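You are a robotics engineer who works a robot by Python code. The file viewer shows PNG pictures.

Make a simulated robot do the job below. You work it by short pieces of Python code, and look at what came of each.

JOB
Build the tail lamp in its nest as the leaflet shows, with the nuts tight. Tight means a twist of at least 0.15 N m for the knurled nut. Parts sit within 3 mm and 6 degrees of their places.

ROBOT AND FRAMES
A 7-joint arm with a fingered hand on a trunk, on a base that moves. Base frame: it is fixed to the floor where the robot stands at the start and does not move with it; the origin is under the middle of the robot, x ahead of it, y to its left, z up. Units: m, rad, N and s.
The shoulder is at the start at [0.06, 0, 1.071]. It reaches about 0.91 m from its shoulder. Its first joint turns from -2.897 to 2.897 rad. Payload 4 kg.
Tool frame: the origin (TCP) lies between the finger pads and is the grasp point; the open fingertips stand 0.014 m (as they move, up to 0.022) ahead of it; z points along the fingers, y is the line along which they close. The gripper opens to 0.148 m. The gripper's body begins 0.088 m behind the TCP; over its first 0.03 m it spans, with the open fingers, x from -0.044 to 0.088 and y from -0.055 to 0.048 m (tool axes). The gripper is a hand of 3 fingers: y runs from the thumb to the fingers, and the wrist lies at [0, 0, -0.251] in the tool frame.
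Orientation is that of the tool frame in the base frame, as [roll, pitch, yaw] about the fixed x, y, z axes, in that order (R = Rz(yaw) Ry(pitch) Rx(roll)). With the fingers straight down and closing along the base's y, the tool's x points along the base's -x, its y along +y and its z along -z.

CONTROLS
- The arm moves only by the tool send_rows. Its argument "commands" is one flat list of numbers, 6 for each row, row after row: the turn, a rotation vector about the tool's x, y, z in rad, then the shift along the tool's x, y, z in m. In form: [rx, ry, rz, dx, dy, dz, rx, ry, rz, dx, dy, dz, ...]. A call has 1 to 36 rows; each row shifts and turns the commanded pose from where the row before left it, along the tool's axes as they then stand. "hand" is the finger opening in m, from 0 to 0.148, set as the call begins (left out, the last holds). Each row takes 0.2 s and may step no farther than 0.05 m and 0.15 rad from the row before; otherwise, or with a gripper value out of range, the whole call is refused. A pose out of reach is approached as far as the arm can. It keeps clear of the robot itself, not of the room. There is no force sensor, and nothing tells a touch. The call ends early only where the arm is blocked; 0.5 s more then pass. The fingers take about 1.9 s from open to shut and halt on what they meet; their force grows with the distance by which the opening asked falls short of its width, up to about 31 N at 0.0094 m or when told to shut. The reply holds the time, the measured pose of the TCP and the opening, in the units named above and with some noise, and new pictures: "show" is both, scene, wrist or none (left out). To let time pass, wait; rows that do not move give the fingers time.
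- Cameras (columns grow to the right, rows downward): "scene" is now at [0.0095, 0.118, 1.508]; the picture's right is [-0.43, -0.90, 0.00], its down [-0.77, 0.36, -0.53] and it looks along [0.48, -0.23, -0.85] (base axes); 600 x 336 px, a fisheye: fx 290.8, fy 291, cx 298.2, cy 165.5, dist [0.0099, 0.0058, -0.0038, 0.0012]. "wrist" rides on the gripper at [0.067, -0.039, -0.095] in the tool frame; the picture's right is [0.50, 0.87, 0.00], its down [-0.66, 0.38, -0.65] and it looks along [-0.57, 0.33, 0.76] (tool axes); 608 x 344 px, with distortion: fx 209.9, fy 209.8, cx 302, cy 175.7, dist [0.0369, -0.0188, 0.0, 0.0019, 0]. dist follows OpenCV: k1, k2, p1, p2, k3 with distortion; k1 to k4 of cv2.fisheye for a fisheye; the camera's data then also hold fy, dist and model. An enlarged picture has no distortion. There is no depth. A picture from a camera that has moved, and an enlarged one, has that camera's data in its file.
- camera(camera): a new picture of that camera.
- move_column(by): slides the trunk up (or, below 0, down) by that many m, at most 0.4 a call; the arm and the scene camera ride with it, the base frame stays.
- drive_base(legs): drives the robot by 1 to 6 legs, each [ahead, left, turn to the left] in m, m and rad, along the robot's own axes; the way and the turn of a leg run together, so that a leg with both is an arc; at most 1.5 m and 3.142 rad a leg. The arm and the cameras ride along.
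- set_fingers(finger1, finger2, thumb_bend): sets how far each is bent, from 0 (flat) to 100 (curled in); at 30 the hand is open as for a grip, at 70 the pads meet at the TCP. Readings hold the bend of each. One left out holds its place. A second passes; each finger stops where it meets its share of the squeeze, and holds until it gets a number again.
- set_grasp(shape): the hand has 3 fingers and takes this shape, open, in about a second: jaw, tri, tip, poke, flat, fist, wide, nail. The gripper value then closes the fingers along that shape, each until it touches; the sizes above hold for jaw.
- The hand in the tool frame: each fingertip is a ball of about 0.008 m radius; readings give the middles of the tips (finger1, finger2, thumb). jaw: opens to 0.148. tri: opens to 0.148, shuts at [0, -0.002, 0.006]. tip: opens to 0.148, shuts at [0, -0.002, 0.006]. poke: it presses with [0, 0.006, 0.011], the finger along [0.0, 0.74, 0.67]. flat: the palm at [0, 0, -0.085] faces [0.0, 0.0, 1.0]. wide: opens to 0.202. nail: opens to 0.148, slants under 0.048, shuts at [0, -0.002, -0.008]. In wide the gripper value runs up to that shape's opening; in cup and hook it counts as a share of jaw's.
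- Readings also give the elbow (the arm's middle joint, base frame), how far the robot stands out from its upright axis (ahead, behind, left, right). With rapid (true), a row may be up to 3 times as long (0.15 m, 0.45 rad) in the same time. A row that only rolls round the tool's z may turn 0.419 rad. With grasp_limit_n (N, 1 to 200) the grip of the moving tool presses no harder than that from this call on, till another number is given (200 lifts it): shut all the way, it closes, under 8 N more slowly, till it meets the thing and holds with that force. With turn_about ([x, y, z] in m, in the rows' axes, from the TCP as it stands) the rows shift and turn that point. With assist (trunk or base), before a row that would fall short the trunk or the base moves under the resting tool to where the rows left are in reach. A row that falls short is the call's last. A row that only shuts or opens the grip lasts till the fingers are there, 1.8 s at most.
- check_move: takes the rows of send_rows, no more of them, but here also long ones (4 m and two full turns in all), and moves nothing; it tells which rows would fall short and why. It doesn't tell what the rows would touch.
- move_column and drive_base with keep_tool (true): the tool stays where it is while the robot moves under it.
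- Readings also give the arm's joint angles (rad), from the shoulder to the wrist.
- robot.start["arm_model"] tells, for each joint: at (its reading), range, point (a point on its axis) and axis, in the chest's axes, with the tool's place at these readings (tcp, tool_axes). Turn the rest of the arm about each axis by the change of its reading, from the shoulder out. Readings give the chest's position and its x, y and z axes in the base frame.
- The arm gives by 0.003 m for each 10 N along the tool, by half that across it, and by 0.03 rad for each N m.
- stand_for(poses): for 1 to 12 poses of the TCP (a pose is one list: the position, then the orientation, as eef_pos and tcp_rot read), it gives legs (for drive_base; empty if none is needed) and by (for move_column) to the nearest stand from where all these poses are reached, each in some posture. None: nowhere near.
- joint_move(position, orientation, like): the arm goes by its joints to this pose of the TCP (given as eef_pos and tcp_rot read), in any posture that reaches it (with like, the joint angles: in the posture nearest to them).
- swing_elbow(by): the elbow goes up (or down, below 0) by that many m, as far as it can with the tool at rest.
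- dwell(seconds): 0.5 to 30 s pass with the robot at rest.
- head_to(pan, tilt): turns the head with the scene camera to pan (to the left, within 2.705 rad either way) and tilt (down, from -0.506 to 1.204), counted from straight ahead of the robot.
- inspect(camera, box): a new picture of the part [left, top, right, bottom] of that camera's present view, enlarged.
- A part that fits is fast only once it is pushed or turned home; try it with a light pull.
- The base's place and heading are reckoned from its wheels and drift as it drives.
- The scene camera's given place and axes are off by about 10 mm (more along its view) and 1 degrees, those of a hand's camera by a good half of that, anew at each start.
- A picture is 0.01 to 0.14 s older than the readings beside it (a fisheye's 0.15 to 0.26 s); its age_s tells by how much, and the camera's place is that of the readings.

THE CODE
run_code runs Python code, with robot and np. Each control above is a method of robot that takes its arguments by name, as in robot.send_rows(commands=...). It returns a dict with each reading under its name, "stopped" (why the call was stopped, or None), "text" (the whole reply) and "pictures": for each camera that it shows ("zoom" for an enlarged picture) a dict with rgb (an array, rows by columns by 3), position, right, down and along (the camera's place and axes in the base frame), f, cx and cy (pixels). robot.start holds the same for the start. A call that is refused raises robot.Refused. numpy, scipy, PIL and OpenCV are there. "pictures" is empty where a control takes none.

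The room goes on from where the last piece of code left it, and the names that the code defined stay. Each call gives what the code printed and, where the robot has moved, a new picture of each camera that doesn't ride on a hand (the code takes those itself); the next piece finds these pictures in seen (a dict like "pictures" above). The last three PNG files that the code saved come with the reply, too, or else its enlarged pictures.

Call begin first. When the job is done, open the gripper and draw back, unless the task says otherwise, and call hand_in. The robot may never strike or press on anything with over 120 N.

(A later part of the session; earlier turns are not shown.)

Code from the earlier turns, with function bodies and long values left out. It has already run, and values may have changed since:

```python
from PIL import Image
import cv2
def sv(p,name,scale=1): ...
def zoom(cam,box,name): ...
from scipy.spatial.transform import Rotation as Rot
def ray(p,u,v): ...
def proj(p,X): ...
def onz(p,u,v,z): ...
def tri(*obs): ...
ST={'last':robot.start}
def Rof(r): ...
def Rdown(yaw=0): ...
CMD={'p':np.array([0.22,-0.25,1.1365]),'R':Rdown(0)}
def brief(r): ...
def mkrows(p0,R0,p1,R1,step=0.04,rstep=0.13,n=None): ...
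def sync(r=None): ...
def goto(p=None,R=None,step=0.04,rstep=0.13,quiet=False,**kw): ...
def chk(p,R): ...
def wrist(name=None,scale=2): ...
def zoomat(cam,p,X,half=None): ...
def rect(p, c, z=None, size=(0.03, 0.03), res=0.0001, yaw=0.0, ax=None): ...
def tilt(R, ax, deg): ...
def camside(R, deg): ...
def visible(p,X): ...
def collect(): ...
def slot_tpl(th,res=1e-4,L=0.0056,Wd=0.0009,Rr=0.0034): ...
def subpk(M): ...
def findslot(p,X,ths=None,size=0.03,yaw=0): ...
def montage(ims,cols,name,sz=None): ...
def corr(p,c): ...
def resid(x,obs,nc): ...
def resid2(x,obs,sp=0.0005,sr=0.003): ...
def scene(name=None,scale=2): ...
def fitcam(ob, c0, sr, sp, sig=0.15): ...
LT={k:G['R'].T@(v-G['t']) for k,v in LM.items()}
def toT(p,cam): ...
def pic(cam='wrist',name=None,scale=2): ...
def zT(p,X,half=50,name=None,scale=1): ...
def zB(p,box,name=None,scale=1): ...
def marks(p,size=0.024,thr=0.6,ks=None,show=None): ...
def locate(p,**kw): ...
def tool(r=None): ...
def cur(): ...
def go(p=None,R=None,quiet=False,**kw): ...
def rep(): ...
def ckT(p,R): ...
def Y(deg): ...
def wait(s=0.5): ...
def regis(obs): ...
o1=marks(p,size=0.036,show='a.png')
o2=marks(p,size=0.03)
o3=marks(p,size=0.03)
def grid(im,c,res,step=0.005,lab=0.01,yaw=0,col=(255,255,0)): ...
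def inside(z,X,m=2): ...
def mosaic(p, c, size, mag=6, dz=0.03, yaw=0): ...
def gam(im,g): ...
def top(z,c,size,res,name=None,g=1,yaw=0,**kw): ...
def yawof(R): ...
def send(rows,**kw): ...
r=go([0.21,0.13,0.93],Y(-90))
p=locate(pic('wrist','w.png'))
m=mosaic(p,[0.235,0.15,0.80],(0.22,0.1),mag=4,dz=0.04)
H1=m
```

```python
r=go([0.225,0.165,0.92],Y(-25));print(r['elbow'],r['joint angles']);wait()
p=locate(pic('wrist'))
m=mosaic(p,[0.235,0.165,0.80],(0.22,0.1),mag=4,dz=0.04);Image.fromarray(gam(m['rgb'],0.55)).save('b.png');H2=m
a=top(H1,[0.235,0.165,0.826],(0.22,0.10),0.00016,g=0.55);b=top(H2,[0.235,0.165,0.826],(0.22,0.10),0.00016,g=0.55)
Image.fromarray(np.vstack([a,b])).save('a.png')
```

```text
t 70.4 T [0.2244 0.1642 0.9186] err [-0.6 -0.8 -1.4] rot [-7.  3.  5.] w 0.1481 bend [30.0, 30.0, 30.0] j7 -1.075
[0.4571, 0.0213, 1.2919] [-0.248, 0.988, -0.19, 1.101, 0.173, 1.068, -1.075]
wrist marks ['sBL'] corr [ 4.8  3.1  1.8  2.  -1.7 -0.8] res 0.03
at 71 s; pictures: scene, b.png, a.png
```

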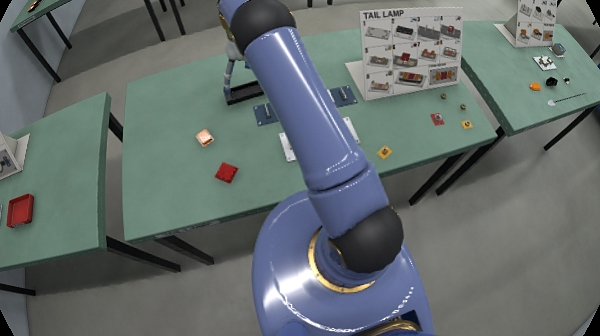

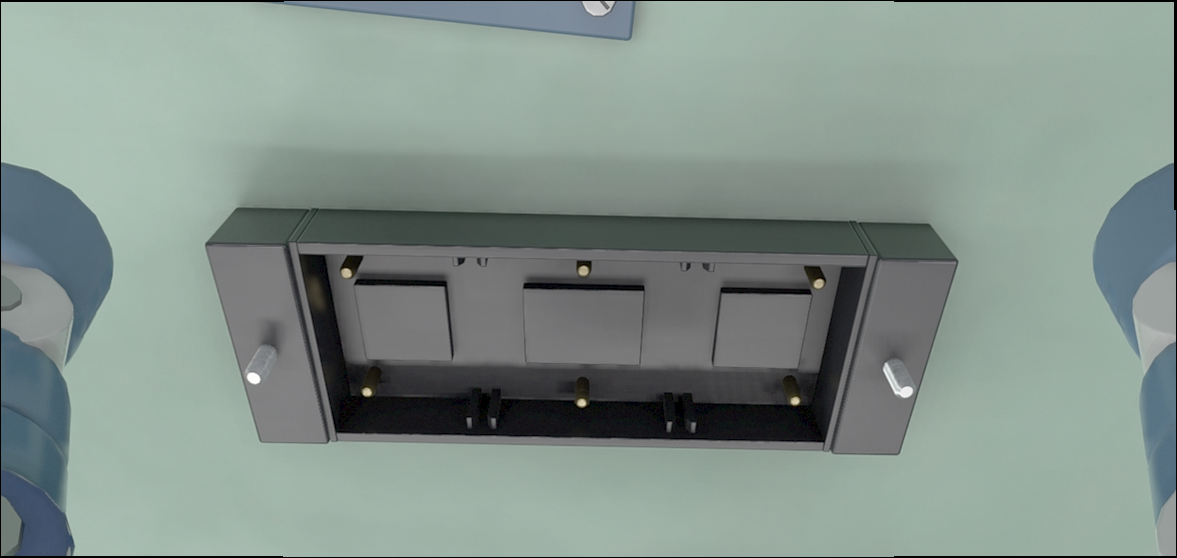

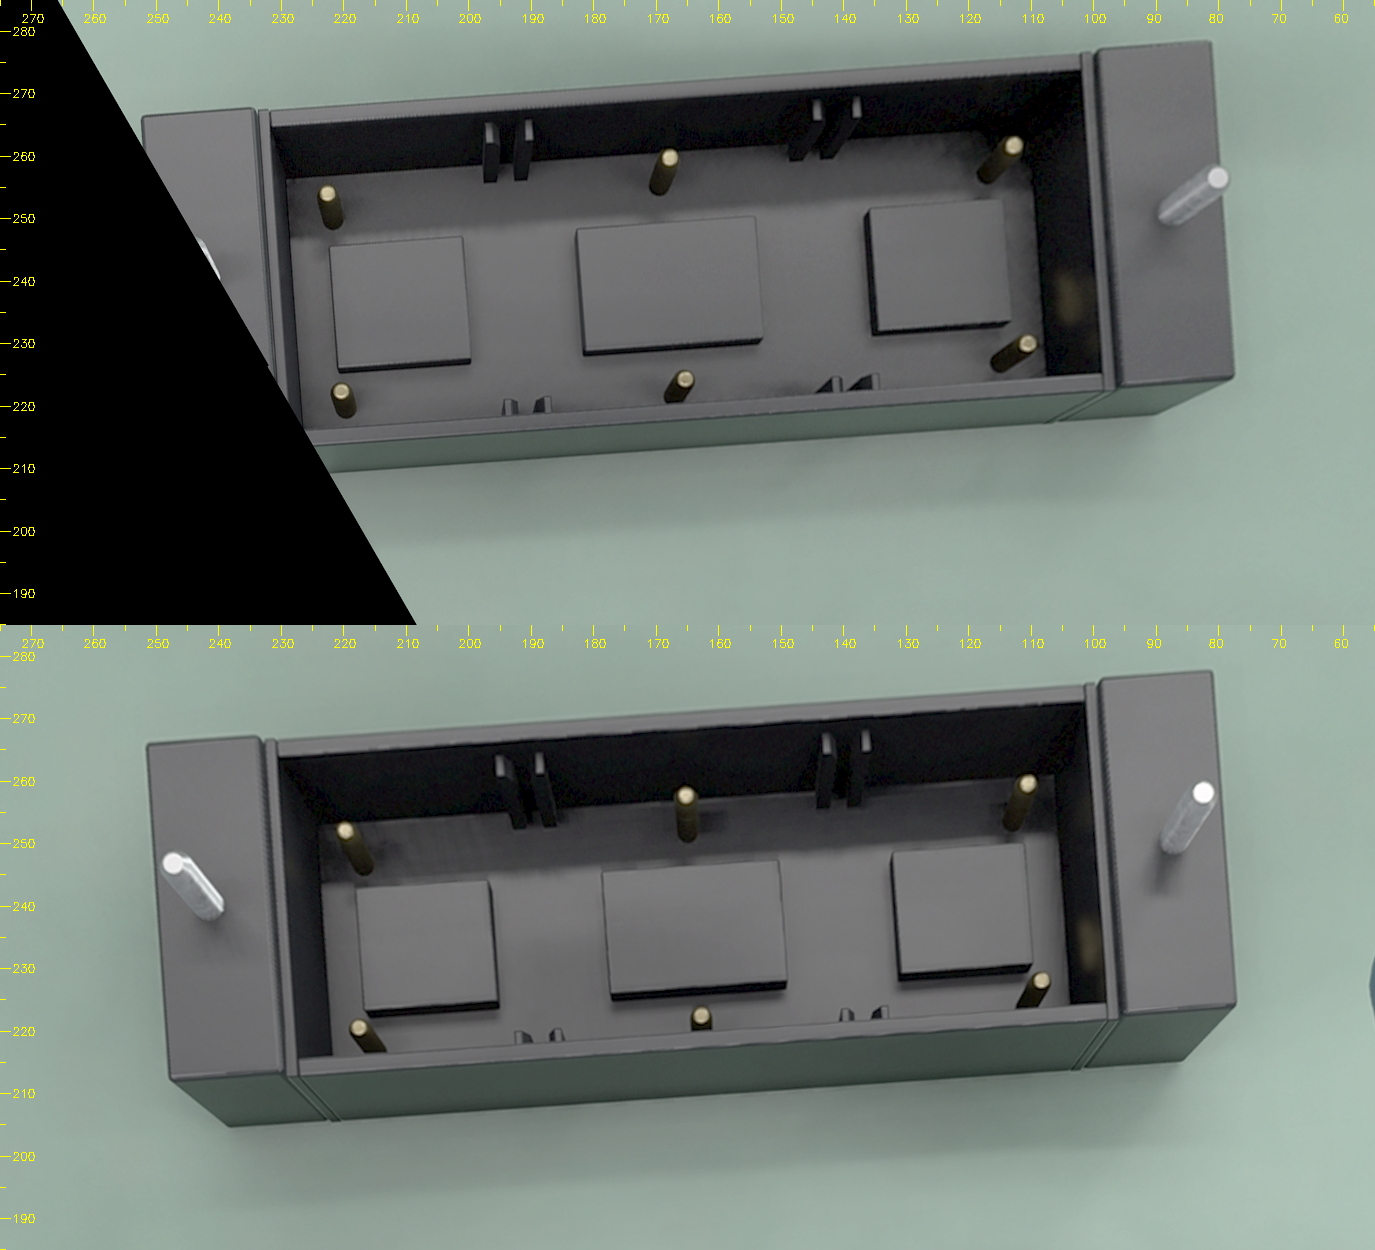

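```python
Z6=[0.]*6
def hand(w,n=1,**kw):
    r=send([Z6]*n,hand=float(w),**kw);return r
go([0.18,0.165,0.93],Y(-86))
FK={};ims=[]
for shp in ['jaw','nail']:
    r=robot.set_grasp(shape=shp);FK[shp]=[]
    for w in [0.11,0.09,0.075,0.06,0.048,0.04,0.03,0.02,0.01,0.0]:
        r=hand(w);r=wait(0.5);FK[shp].append((w,r['gripper_width'],r['bend'],r['fingertips']));print(shp,w,r['gripper_width'],r['bend'],r['fingertips'])
        if w in(0.04,0.02,0.0): ims.append(zB(pic(),[170,100,440,253])['rgb'])
montage(ims,3,'a.png')
```

```text
t 73.0 T [0.1798 0.1638 0.9295] err [-0.2 -1.2 -0.5] rot [-2.  0. -6.] w 0.1481 bend [30.0, 30.0, 30.0] j7 -0.124
jaw 0.11 0.1065 [41.0, 41.0, 42.0] [[0.054, 0.0301, 0.0061], [-0.0547, 0.0308, 0.0058], [-0.0006, -0.0622, 0.0068]]
jaw 0.09 0.0889 [46.0, 46.0, 46.0] [[0.045, 0.0252, 0.006], [-0.0459, 0.0254, 0.0055], [-0.0001, -0.0531, 0.0057]]
jaw 0.075 0.0744 [50.0, 50.0, 50.0] [[0.0387, 0.0232, 0.0057], [-0.0393, 0.0222, 0.0056], [-0.0006, -0.045, 0.0065]]
jaw 0.06 0.0605 [54.0, 54.0, 54.0] [[0.0331, 0.0185, 0.0062], [-0.0328, 0.0188, 0.0058], [-0.0009, -0.0384, 0.0061]]
jaw 0.048 0.0476 [57.0, 57.0, 57.0] [[0.0268, 0.016, 0.0056], [-0.0284, 0.0163, 0.0061], [-0.0008, -0.0321, 0.0058]]
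jaw 0.04 0.0402 [59.0, 59.0, 59.0] [[0.024, 0.0137, 0.0058], [-0.0239, 0.014, 0.0055], [0.0002, -0.0282, 0.0066]]
jaw 0.03 0.0288 [62.0, 62.0, 62.0] [[0.0191, 0.0126, 0.0058], [-0.0184, 0.011, 0.0057], [-0.0006, -0.0226, 0.0067]]
jaw 0.02 0.0207 [65.0, 65.0, 64.0] [[0.0157, 0.0088, 0.0051], [-0.0149, 0.0092, 0.006], [-0.0006, -0.0181, 0.006]]
jaw 0.01 0.0105 [67.0, 67.0, 67.0] [[0.0122, 0.0067, 0.006], [-0.0117, 0.0056, 0.006], [-0.0001, -0.0125, 0.0062]]
jaw 0.0 0.0 [71.0, 71.0, 70.0] [[0.0047, 0.0032, 0.006], [-0.005, 0.0033, 0.0064], [0.0001, -0.0048, 0.0051]]
nail 0.11 0.109 [41.0, 40.0, 41.0] [[0.0546, 0.0307, 0.0062], [-0.0536, 0.0305, 0.0057], [-0.0004, -0.0624, 0.0055]]
nail 0.09 0.0895 [46.0, 46.0, 46.0] [[0.0452, 0.0264, 0.0056], [-0.0447, 0.0253, 0.0064], [0.0002, -0.0535, 0.0061]]
nail 0.075 0.0713 [50.0, 50.0, 50.0] [[0.039, 0.0233, 0.0051], [-0.0389, 0.0222, 0.0053], [-0.0003, -0.0451, 0.0059]]
nail 0.06 0.0588 [55.0, 55.0, 46.0] [[0.033, 0.0194, -0.0009], [-0.0329, 0.0185, -0.001], [0.0006, -0.0382, -0.0005]]
nail 0.048 0.0486 [61.0, 61.0, 49.0] [[0.028, 0.0163, -0.0078], [-0.0267, 0.016, -0.0078], [-0.0005, -0.0323, -0.0082]]
nail 0.04 0.0406 [63.0, 64.0, 52.0] [[0.0236, 0.0146, -0.0081], [-0.0244, 0.0142, -0.0081], [-0.0005, -0.0281, -0.0079]]
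nail 0.03 0.0293 [67.0, 67.0, 55.0] [[0.0206, 0.011, -0.0081], [-0.0206, 0.0109, -0.0083], [-0.0004, -0.022, -0.0072]]
nail 0.02 0.0183 [71.0, 70.0, 58.0] [[0.015, 0.0091, -0.0079], [-0.0148, 0.0094, -0.008], [0.0003, -0.0175, -0.0078]]
nail 0.01 0.0097 [72.0, 72.0, 61.0] [[0.0115, 0.0072, -0.0083], [-0.011, 0.0077, -0.0088], [0.0002, -0.013, -0.0073]]
nail 0.0 0.0 [75.0, 75.0, 84.0] [[0.0061, 0.0027, -0.0091], [-0.0055, 0.0037, -0.0082], [0.0004, -0.0049, -0.0087]]
at 107 s; pictures: scene, a.png
```

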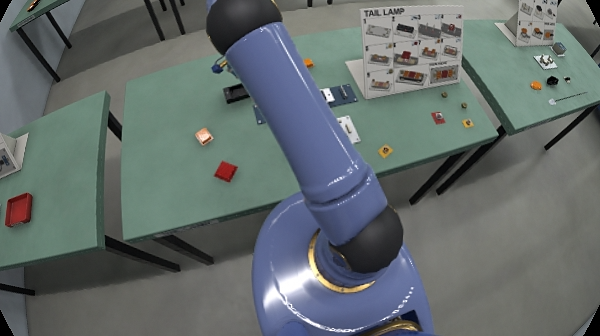

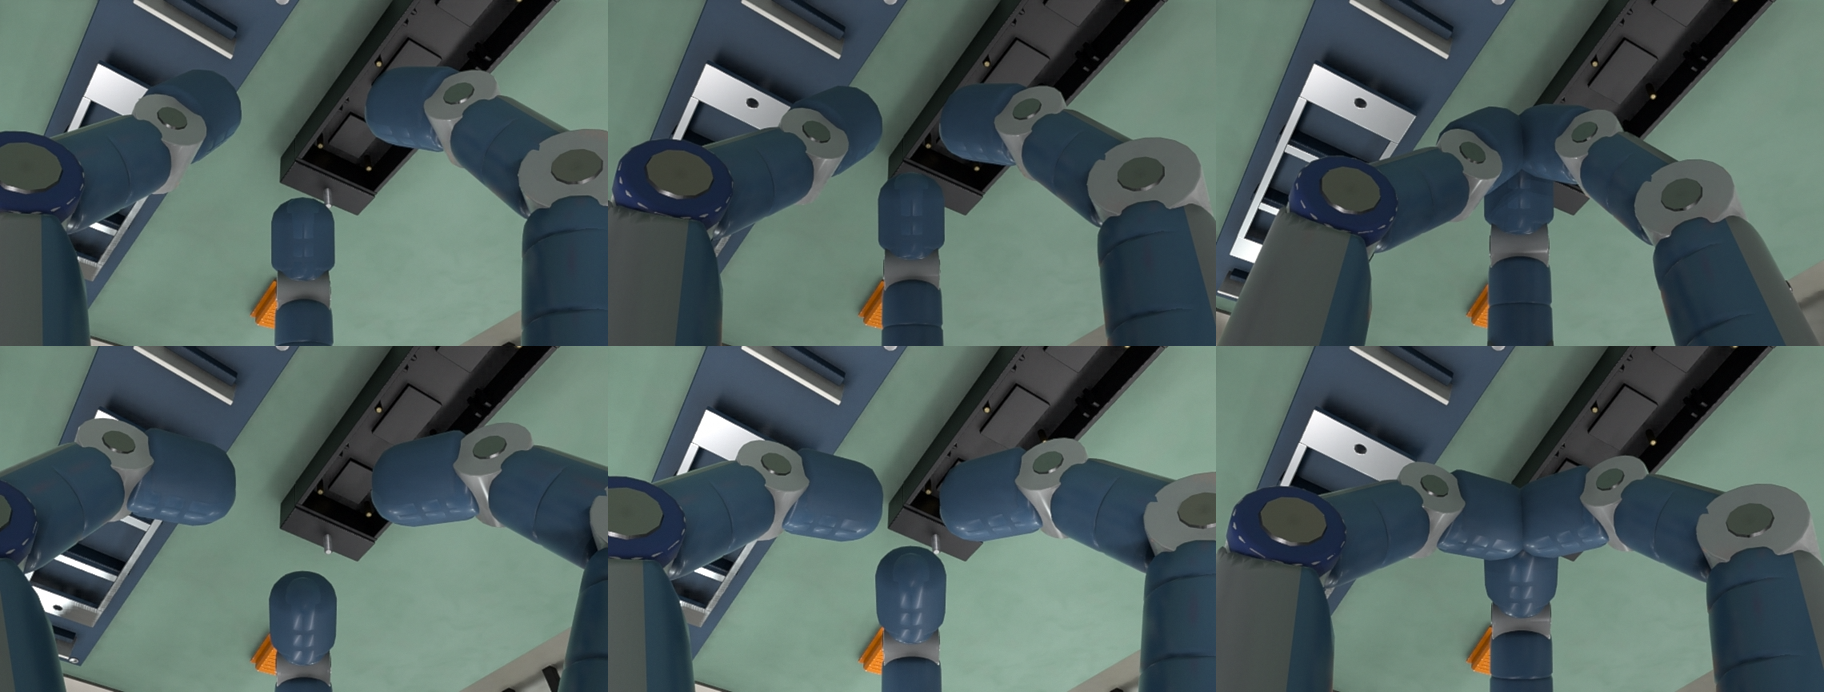

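```python
def fine(p=None,R=None,tol=0.0003,rtol=0.003,it=3,quiet=False,**kw):
    if p is not None or R is not None: go(p,R,quiet=True,**kw)
    for i in range(it+1):
        r=wait(0.5)
        ep=CMD['p']-np.array(r['eef_pos']);er=Rot.from_matrix(Rof(r).T@CMD['R']).as_rotvec()
        if (np.linalg.norm(ep)<tol and np.linalg.norm(er)<rtol) or i==it: break
        if np.linalg.norm(ep)>0.008: print('large error',ep);break
        keep=(CMD['p'].copy(),CMD['R'].copy())
        send([list(er*0.8)+list(CMD['R'].T@ep*0.85)]);CMD['p'],CMD['R']=keep
    if not quiet: print('it',i,end=' ');rep()
    return r
robot.set_grasp(shape='jaw');hand(0.115)
ya=3.95;Rg=Y(-90+ya);hc=np.array([0.2455,0.1645]);ex=np.array([np.cos(np.radians(ya)),np.sin(np.radians(ya))])
pg=np.r_[hc+0.0117*ex,0.821]
print(ckT(pg,Rg))
fine(pg+[0,0,0.04],Rg)
p=pic('wrist','w.png')
top(mosaic(p,[0.245,0.165,0.80],(0.2,0.1),mag=3),[0.245,0.165,0.826],(0.22,0.10),0.00016,'a.png',g=0.55);
```

```text
every row is in reach
it 3 t 114.1 T [0.2574 0.1654 0.8626] err [0.3 0.1 1.6] rot [-2.  1. -1.] w 0.1126 bend [39.0, 39.0, 40.0] j7 -0.072
at 114 s; pictures: scene, w.png, a.png
```

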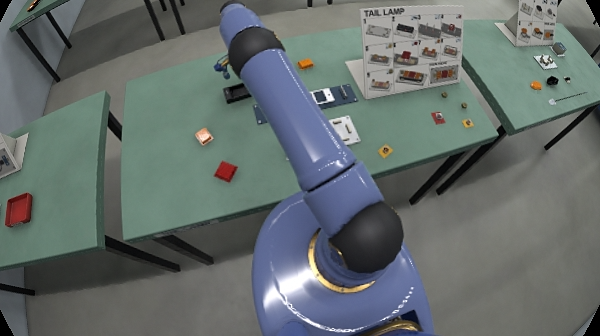

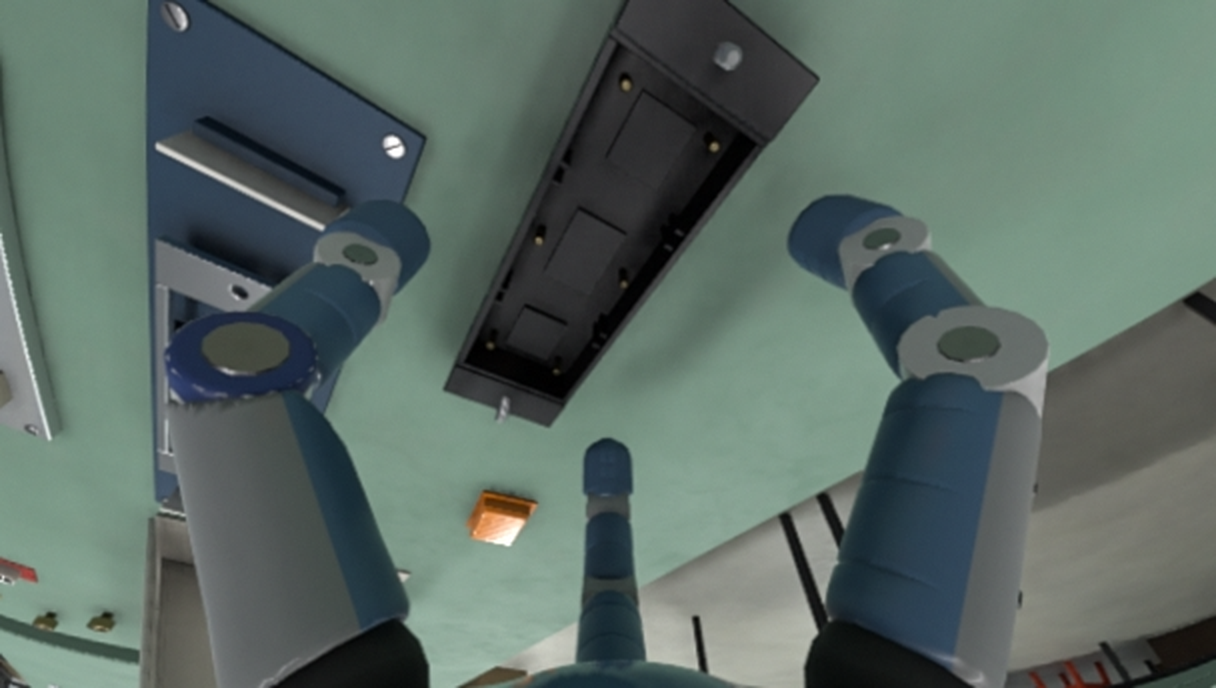

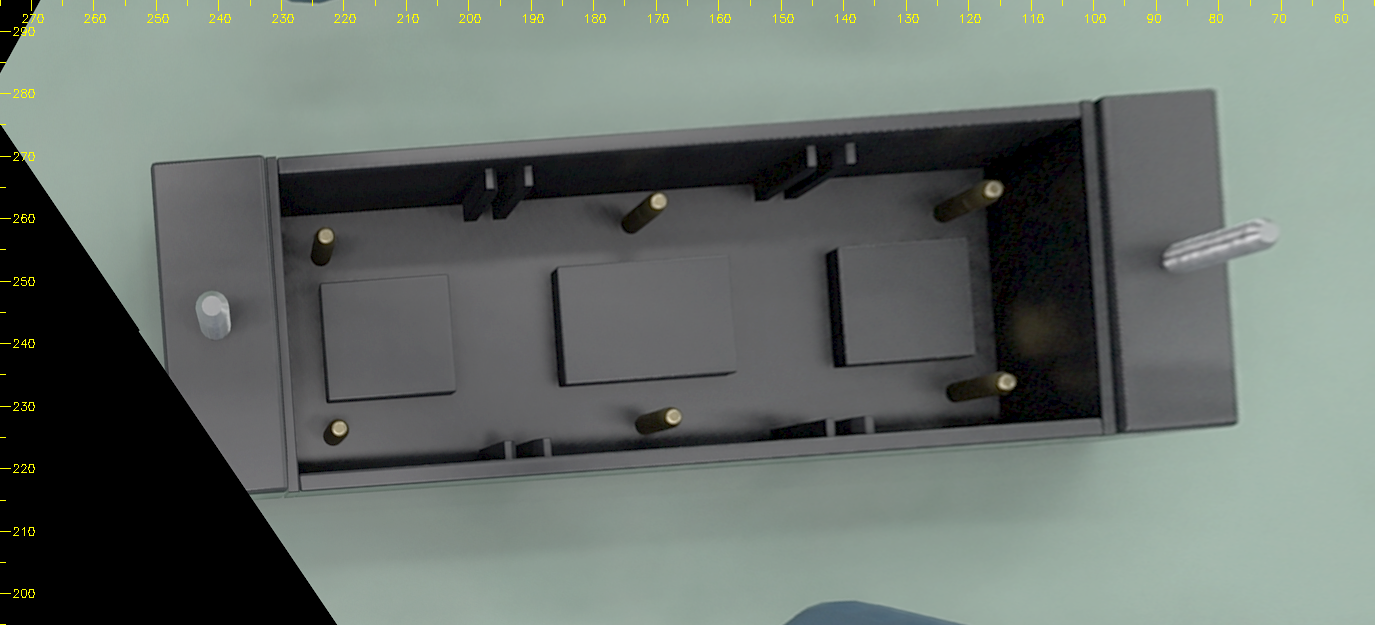

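```python
hc=np.array([0.2479,0.1637]);pg=np.r_[hc+0.0117*ex,0.821]
print(ckT(pg,Rg))
fine(pg,Rg,step=0.012,it=2)
r=hand(0.088);r=wait();print(r['fingertips'])
p=pic('wrist','w.png')
```

```text
every row is in reach
it 2 t 117.9 T [0.2595 0.1642 0.8215] err [-0.  -0.3  0.5] rot [ 2.  1. -2.] w 0.1126 bend [39.0, 39.0, 40.0] j7 -0.07
[[0.0465, 0.0264, 0.006], [-0.0446, 0.0264, 0.0055], [0.0004, -0.0511, 0.0057]]
at 120 s; pictures: scene, w.png
```

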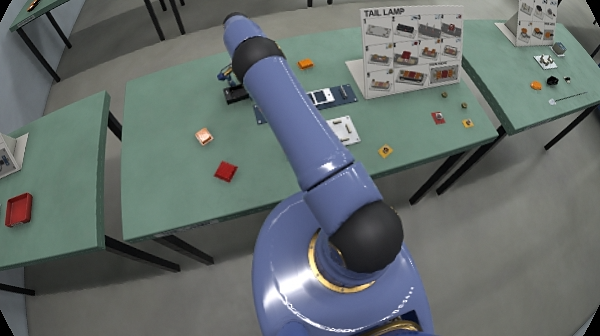

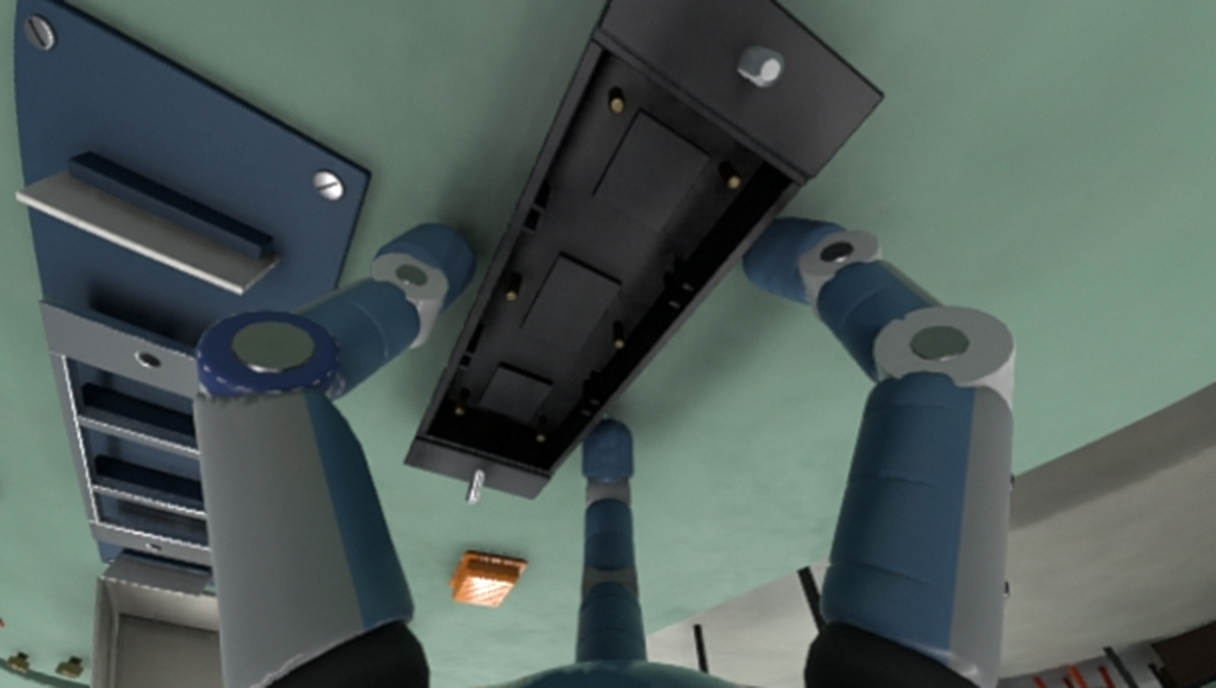

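```python
r=hand(0.0,grasp_limit_n=15);r=wait();print(r['fingertips']);rep()
go(pg+[0,0,0.012],step=0.006);r=wait();print(r['fingertips'])
go(pg+[-0.01,0,0.05],step=0.015);r=wait();print(r['fingertips'])
p=pic('wrist','w.png')
```

```text
[[0.0225, 0.0192, 0.0032], [-0.0242, 0.019, 0.0032], [0.0004, -0.0468, 0.0058]]
t 121.5 T [0.2595 0.164  0.8213] err [-0.1 -0.5  0.3] rot [ 2.  1. -2.] w 0.0655 bend [59.0, 59.0, 49.0] j7 -0.07
t 122.4 T [0.2614 0.1651 0.8344] err [1.8 0.6 1.4] rot [ 2.  1. -2.] w 0.0655 bend [59.0, 59.0, 48.0] j7 -0.066
[[0.0238, 0.0164, 0.0039], [-0.025, 0.0173, 0.004], [0.0, -0.0494, 0.0055]]
t 124.0 T [0.2513 0.165  0.8704] err [ 1.7  0.5 -0.6] rot [ 2. -1. -2.] w 0.0655 bend [60.0, 59.0, 48.0] j7 -0.096
[[0.0238, 0.0164, 0.0039], [-0.0246, 0.0156, 0.0033], [0.0, -0.0494, 0.0055]]
at 125 s; pictures: scene, w.png
```

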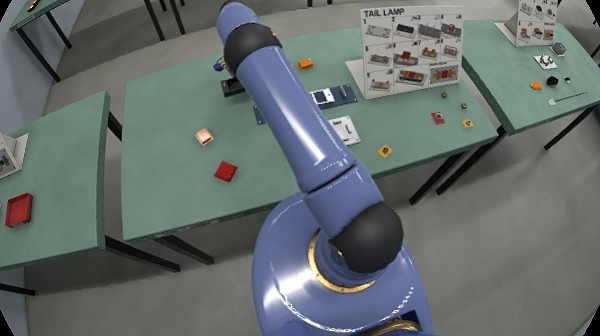

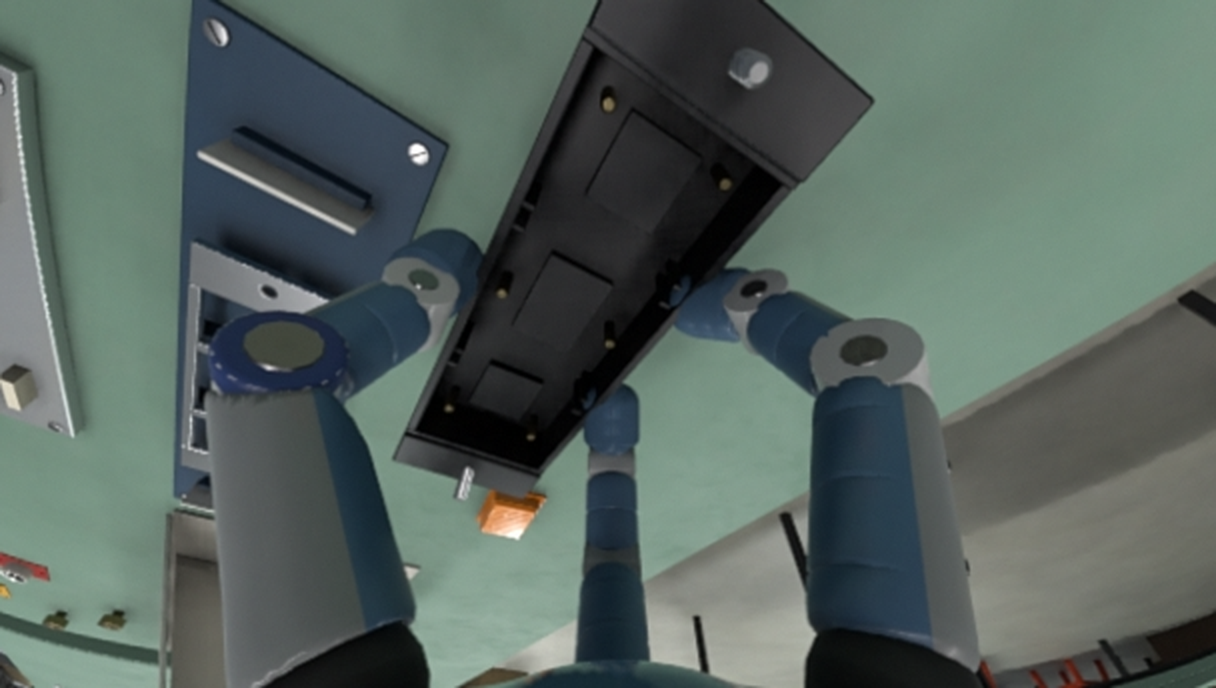

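```python
go(pg+[-0.02,0,0.08],step=0.02)
go([0.017,0,0.90],Y(-90),step=0.02)
fine([0.0145,0,0.846],Y(-90),step=0.015,it=2)
p=locate(pic('wrist','w.png'))
m=mosaic(p,[0,0,0.82],(0.2,0.09),mag=3)
zt=tool()[0][2]+0.0035
top(m,[0,0,zt],(0.22,0.10),0.00016,'a.png',g=0.55);print(zt,ST['last']['fingertips'])
```

```text
t 125.4 T [0.2412 0.166  0.9011] err [1.7 1.5 0.1] rot [ 3. -1. -2.] w 0.0655 bend [60.0, 59.0, 48.0] j7 -0.103
t 128.7 T [0.0163 0.0025 0.9019] err [-0.7  2.5  1.9] rot [-1. -7. -0.] w 0.0661 bend [59.0, 59.0, 48.0] j7 -0.534
it 2 t 132.5 T [ 0.0145 -0.0003  0.8442] err [ 0.  -0.3 -1.8] rot [7. 4. 3.] w 0.0661 bend [59.0, 59.0, 48.0] j7 -0.616
wrist marks ['nBL', 'nFR', 'sBR'] corr [ 1.1 -0.4 -0.8  0.2  0.7 -0.4] res 0.1
0.8476999999999999 [[0.0232, 0.0162, 0.0041], [-0.0246, 0.0156, 0.0033], [0.0, -0.0494, 0.0055]]
at 133 s; pictures: scene, w.png, a.png
```

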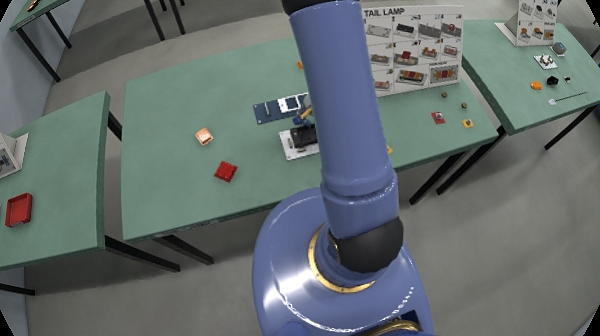

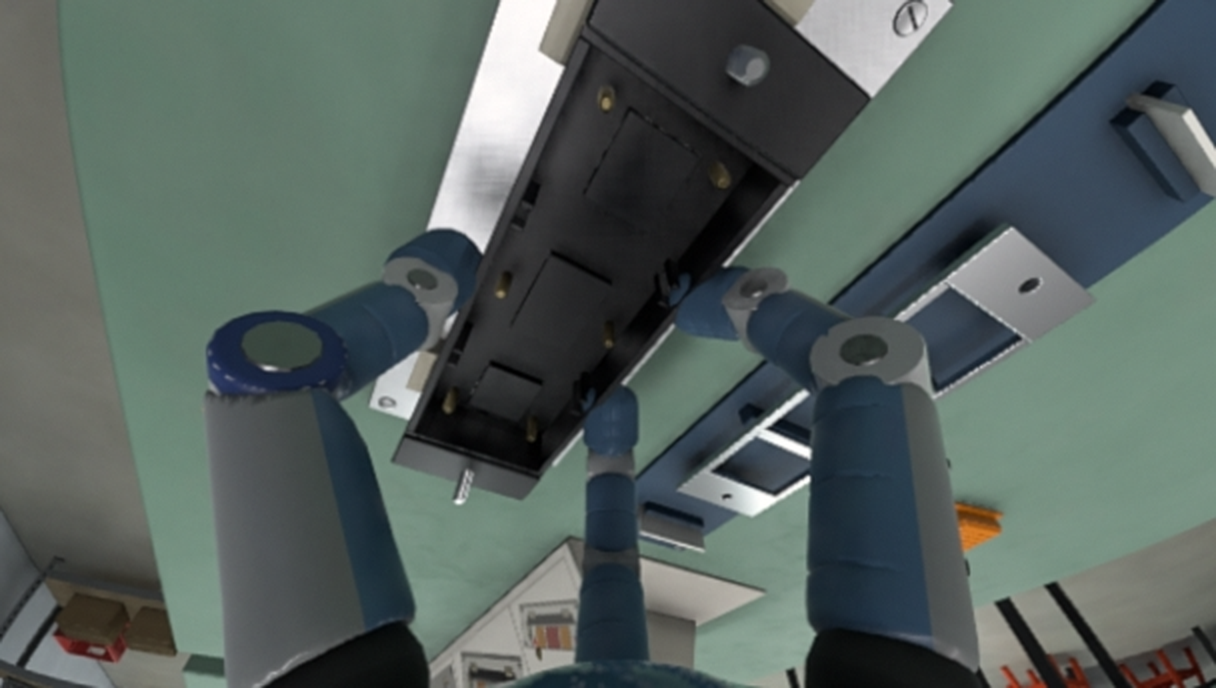

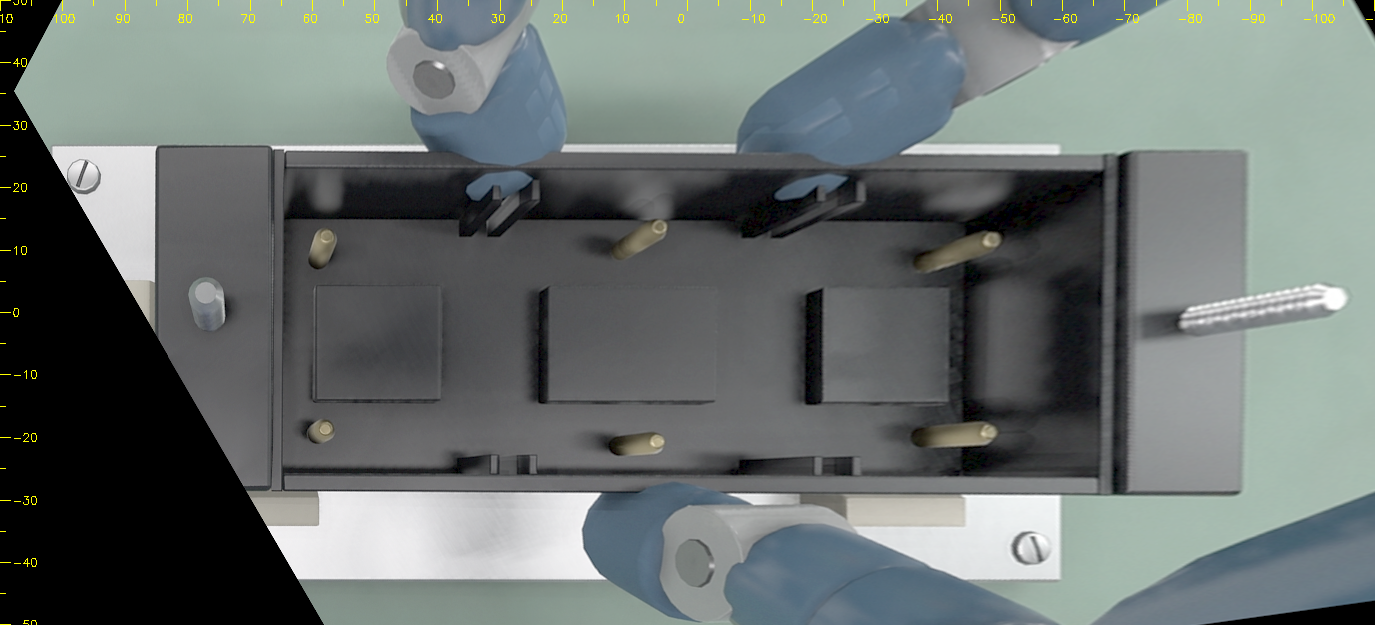

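```python
fine([0.0157,0.0015,0.845],Y(-89.7),it=1)
go([0.0157,0.0015,0.8285],step=0.004);wait();rep();print(ST['last']['fingertips'])
p=locate(pic('wrist'))
m=mosaic(p,[0,0,0.82],(0.2,0.09),mag=3)
top(m,[0,0,0.8325],(0.22,0.10),0.00016,'a.png',g=0.55);
```

```text
it 1 t 134.6 T [0.0157 0.0012 0.8447] err [ 0.  -0.3 -0.3] rot [1. 5. 5.] w 0.0661 bend [59.0, 59.0, 48.0] j7 -0.606
t 135.9 T [0.0151 0.0007 0.8295] err [-0.6 -0.8  1. ] rot [3. 5. 3.] w 0.0662 bend [59.0, 59.0, 48.0] j7 -0.623
t 136.4 T [0.015  0.0006 0.8295] err [-0.7 -0.9  1. ] rot [3. 5. 3.] w 0.0662 bend [59.0, 59.0, 48.0] j7 -0.623
[[0.0243, 0.0167, 0.0036], [-0.026, 0.0169, 0.0038], [0.0, -0.0494, 0.0055]]
wrist marks ['nBL', 'nBR', 'nFR'] corr [ 1.1  0.4 -1.4  0.2  0.1 -2.3] res 0.07
at 136 s; pictures: scene, a.png
```

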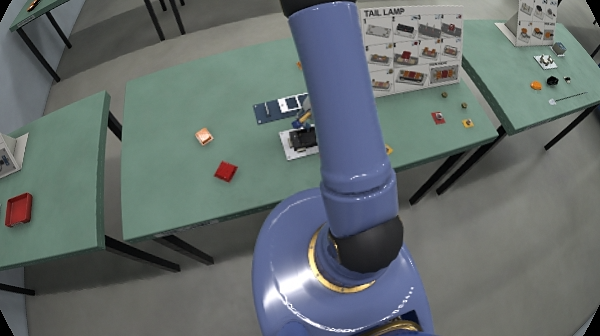

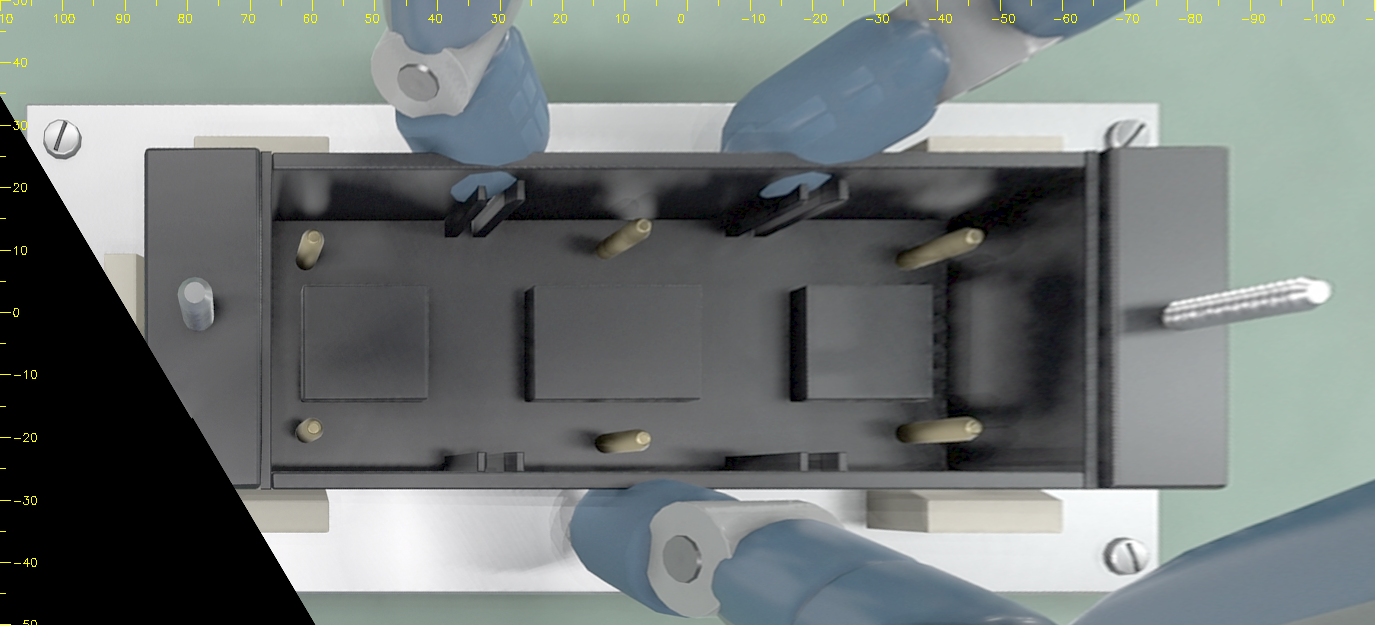

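```python
go([0.0167,0.0015,0.8262],step=0.002);wait();rep();print(ST['last']['fingertips'])
r=hand(0.088);wait();print(ST['last']['fingertips'])
go([0.0167,0.0015,0.87],step=0.01)
hand(0.148)
HV=[]
for pp,yy in [([0.0,0.0,0.895],-30),([0.0,0.0,0.90],-120),([0,0,0.895],-210)]:
    go(pp,Y(yy));wait();p=locate(pic('wrist'));HV.append(mosaic(p,[0,0,0.815],(0.19,0.07),mag=5,dz=0.035))
for i,m in enumerate(HV): Image.fromarray(gam(m['rgb'],0.55)).save('h%d.png'%i);print(m['rgb'].shape,m['position'])
```

```text
t 137.0 T [0.0155 0.0007 0.829 ] err [-1.2 -0.8  2.8] rot [3. 7. 4.] w 0.0664 bend [60.0, 59.0, 48.0] j7 -0.621
t 137.5 T [0.0162 0.002  0.8282] err [-0.5  0.5  2. ] rot [3. 7. 4.] w 0.0665 bend [60.0, 59.0, 48.0] j7 -0.621
[[0.0222, 0.0166, 0.0046], [-0.026, 0.0169, 0.0038], [-0.0004, -0.0501, 0.0062]]
[[0.0449, 0.0255, 0.0061], [-0.0447, 0.0261, 0.006], [-0.0007, -0.0533, 0.0056]]
t 140.9 T [0.0161 0.0013 0.8705] err [-0.6 -0.2  0.5] rot [1. 4. 2.] w 0.088 bend [46.0, 47.0, 46.0] j7 -0.567
t 144.3 T [0.0006 0.0003 0.8948] err [ 0.6  0.3 -0.2] rot [-1.  4.  7.] w 0.1473 bend [30.0, 30.0, 31.0] j7 -1.36
wrist marks ['nBL', 'nBR', 'nFL', 'nFR', 'sFL', 'sBL', 'sFR', 'sBR'] corr [-0.7  1.8  0.9 -0.  -0.4 -0.5] res 0.39
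t 147.7 T [-0.0001 -0.0015  0.8999] err [-0.1 -1.5 -0.1] rot [ 3. -1. -1.] w 0.1473 bend [30.0, 30.0, 31.0] j7 -0.12
wrist marks ['nBR', 'nFR', 'sFR', 'sBR'] corr [-0.8  1.1 -1.7  0.1  0.2 -0.4] res 0.15
t 151.2 T [ 0.0008 -0.0003  0.8949] err [ 0.8 -0.3 -0.1] rot [ 4. -1. -2.] w 0.1473 bend [30.0, 30.0, 31.0] j7 1.131
wrist marks ['nBL', 'nBR', 'nFL', 'nFR'] corr [-0.4 -2.7  1.1  0.3 -0.1 -0.4] res 0.26
(524, 1486, 3) [-0.0834 -0.0011  0.9931]
(1084, 742, 3) [-0.0016  0.0845  0.9984]
(514, 1470, 3) [0.0862 0.0018 0.9927]
at 152 s; pictures: scene, h0.png, h1.png, h2.png
```

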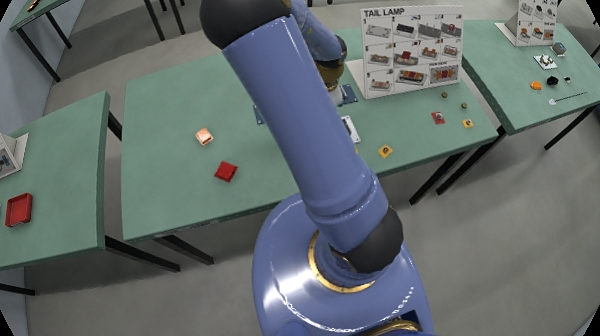

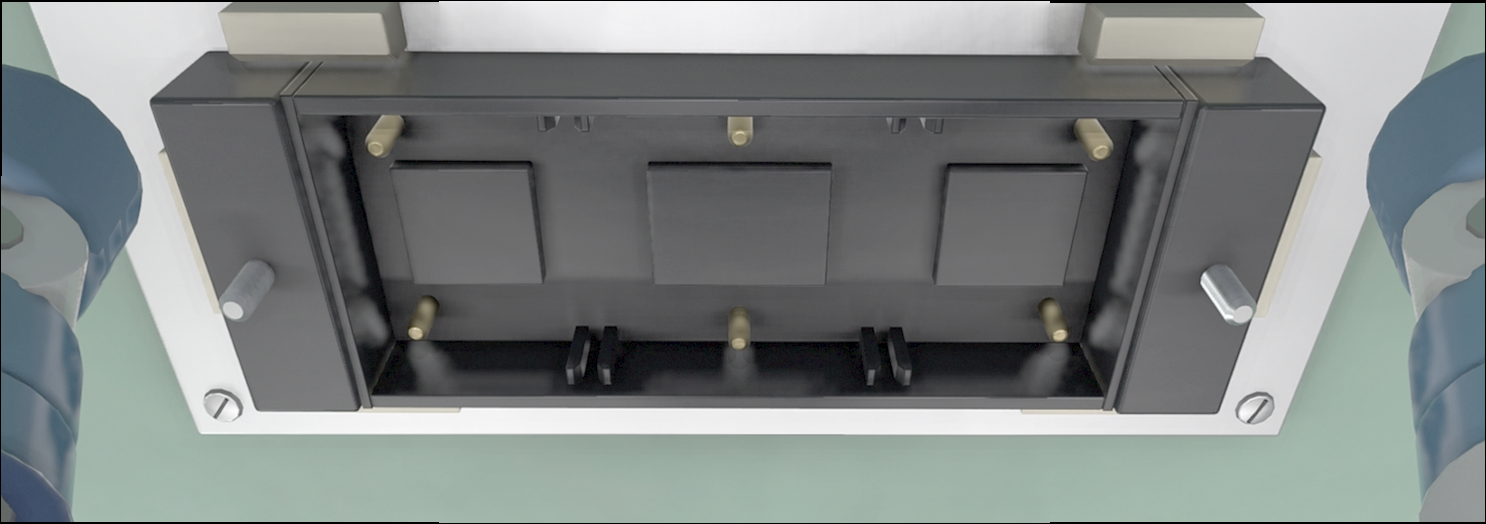

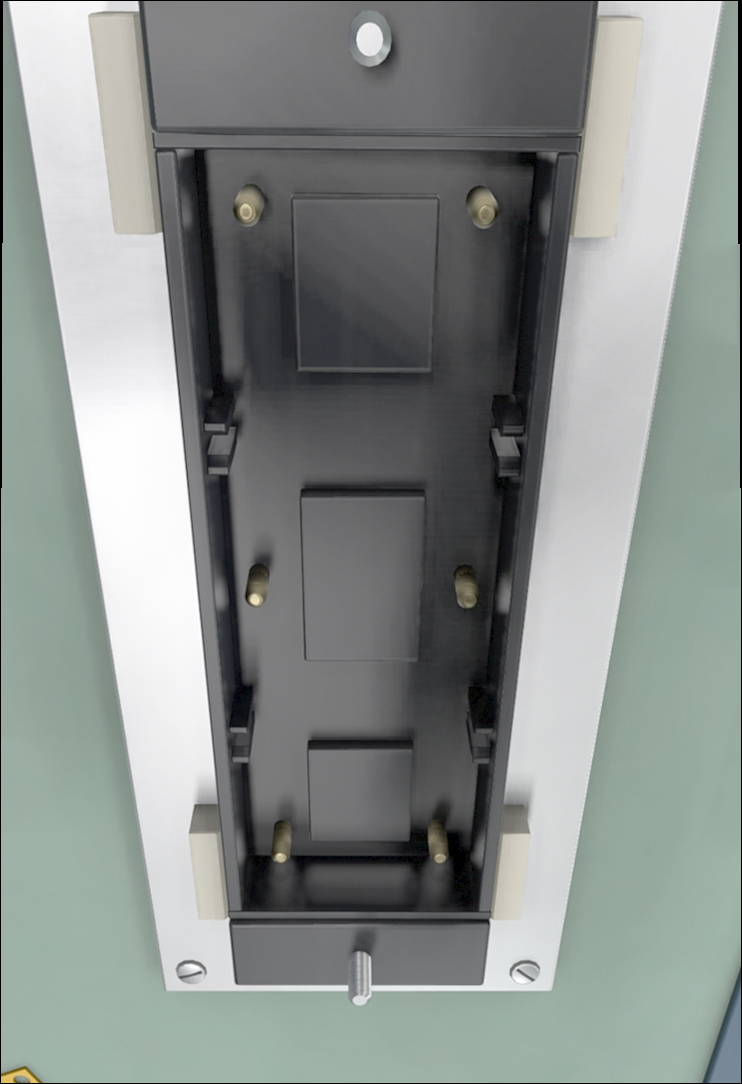

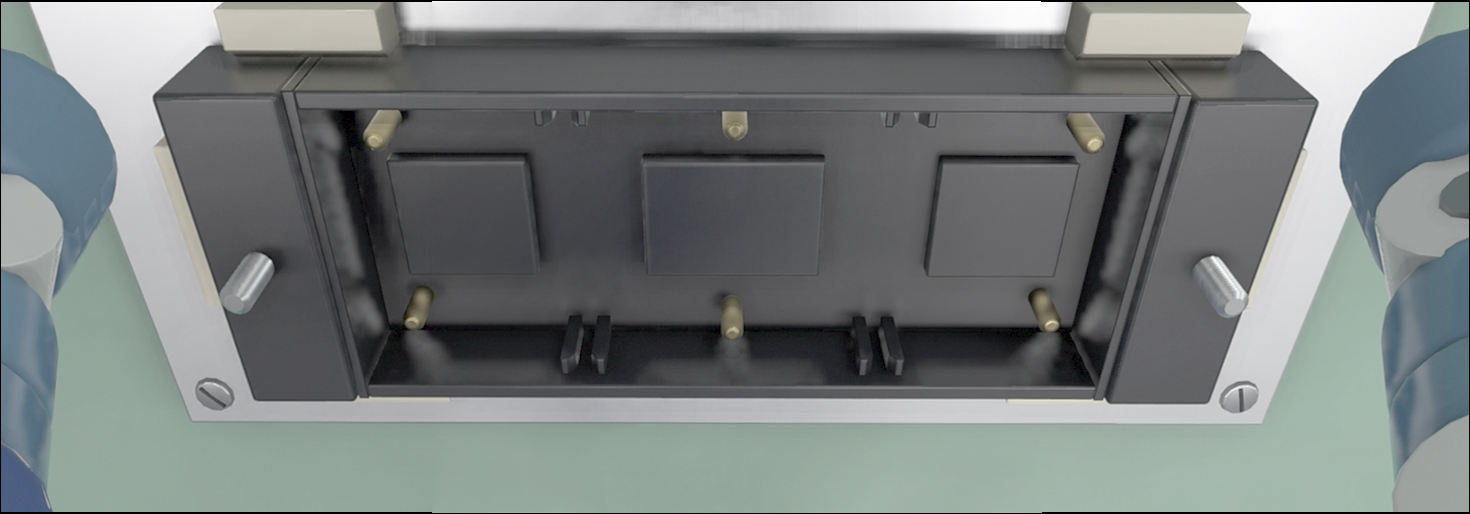

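```python
def tr(V,*uv): 
    X,r=tri(*[(V[i],u[0],u[1]) for i,u in enumerate(uv) if u is not None]);return X,r.max()
HP={}
for n,uv in dict(studL=[(1243,313),(370,40),(229,300)],studR=[(233,311),(360,1000),(1234,308)],
 pLn=[(1102,151),(247,210),(412,323)],pLf=[(1060,335),(485,212),(375,142)],pMn=[(740,138),(256,600),(733,333)],pMf=[(739,343),(468,602),(736,131)],
 pRn=[(377,149),(281,857),(1051,325)],pRf=[(415,333),(440,858),(1095,143)],cLn=[(1325,107),None,(254,400)],cLf=[(1219,413),None,(155,97)],
 cRn=[(151,101),(233,984),(1208,403)],cRf=[(256,410),(485,985),(1318,101)],padLn=[(831,166),(301,497),(647,274)],padRf=[(654,284),(417,660),(824,159)],
 rimLn=[(1181,119),(173,151),(367,385)],rimLf=[(1105,396),(557,152),(299,108)],rimRn=[(299,114),(241,911),(1095,388)],rimRf=[(372,395),(480,911),(1172,112)],
 floorLf=[(1082,344),(534,152),None],ribLf1=[(870,380),(510,471),(583,122)],ribLf2=[(906,381),(510,429),(540,122)]).items():
    X,r=tr(HV,*uv);HP[n]=X;print(n,(X*1000).round(1),round(r*1000,2))
ims=[top(m,[0,0.03,0.828],(0.06,0.07),0.0001,g=0.45) for m in HV]
Image.fromarray(np.hstack(ims)).save('a.png')
```

```text
studL [  0.4  78.5 843.2] 0.52
studR [  0.1 -79.2 844. ] 0.2
pLn [-16.7  58.2 821. ] 0.24
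pLf [ 17.1  58.1 821. ] 0.11
pMn [-18.7  -0.7 821.2] 0.17
pMf [ 19.   -0.8 821.2] 0.23
pRn [-16.6 -59.1 821.4] 0.16
pRf [ 17.2 -59.5 821.1] 0.07
cLn [-27.4  86.9 830.6] 0.19
cLf [ 27.6  86.9 830.5] 0.32
cRn [-27.6 -87.8 830.9] 0.3
cRf [ 27.8 -88.  830.9] 0.49
padLn [-10.8  15.  813.5] 0.45
padRf [ 11.1 -16.3 813.7] 0.26
rimLn [-25.   66.1 829.4] 0.14
rimLf [ 25.3  66.1 828.6] 0.14
rimRn [-25.  -67.  829.6] 0.19
rimRf [ 25.4 -67.1 829.3] 0.26
floorLf [ 23.8  64.9 813.7] 0.62
ribLf1 [ 23.1  23.4 826.8] 0.64
ribLf2 [ 22.9  30.  827.1] 0.51
at 152 s; pictures: a.png
```

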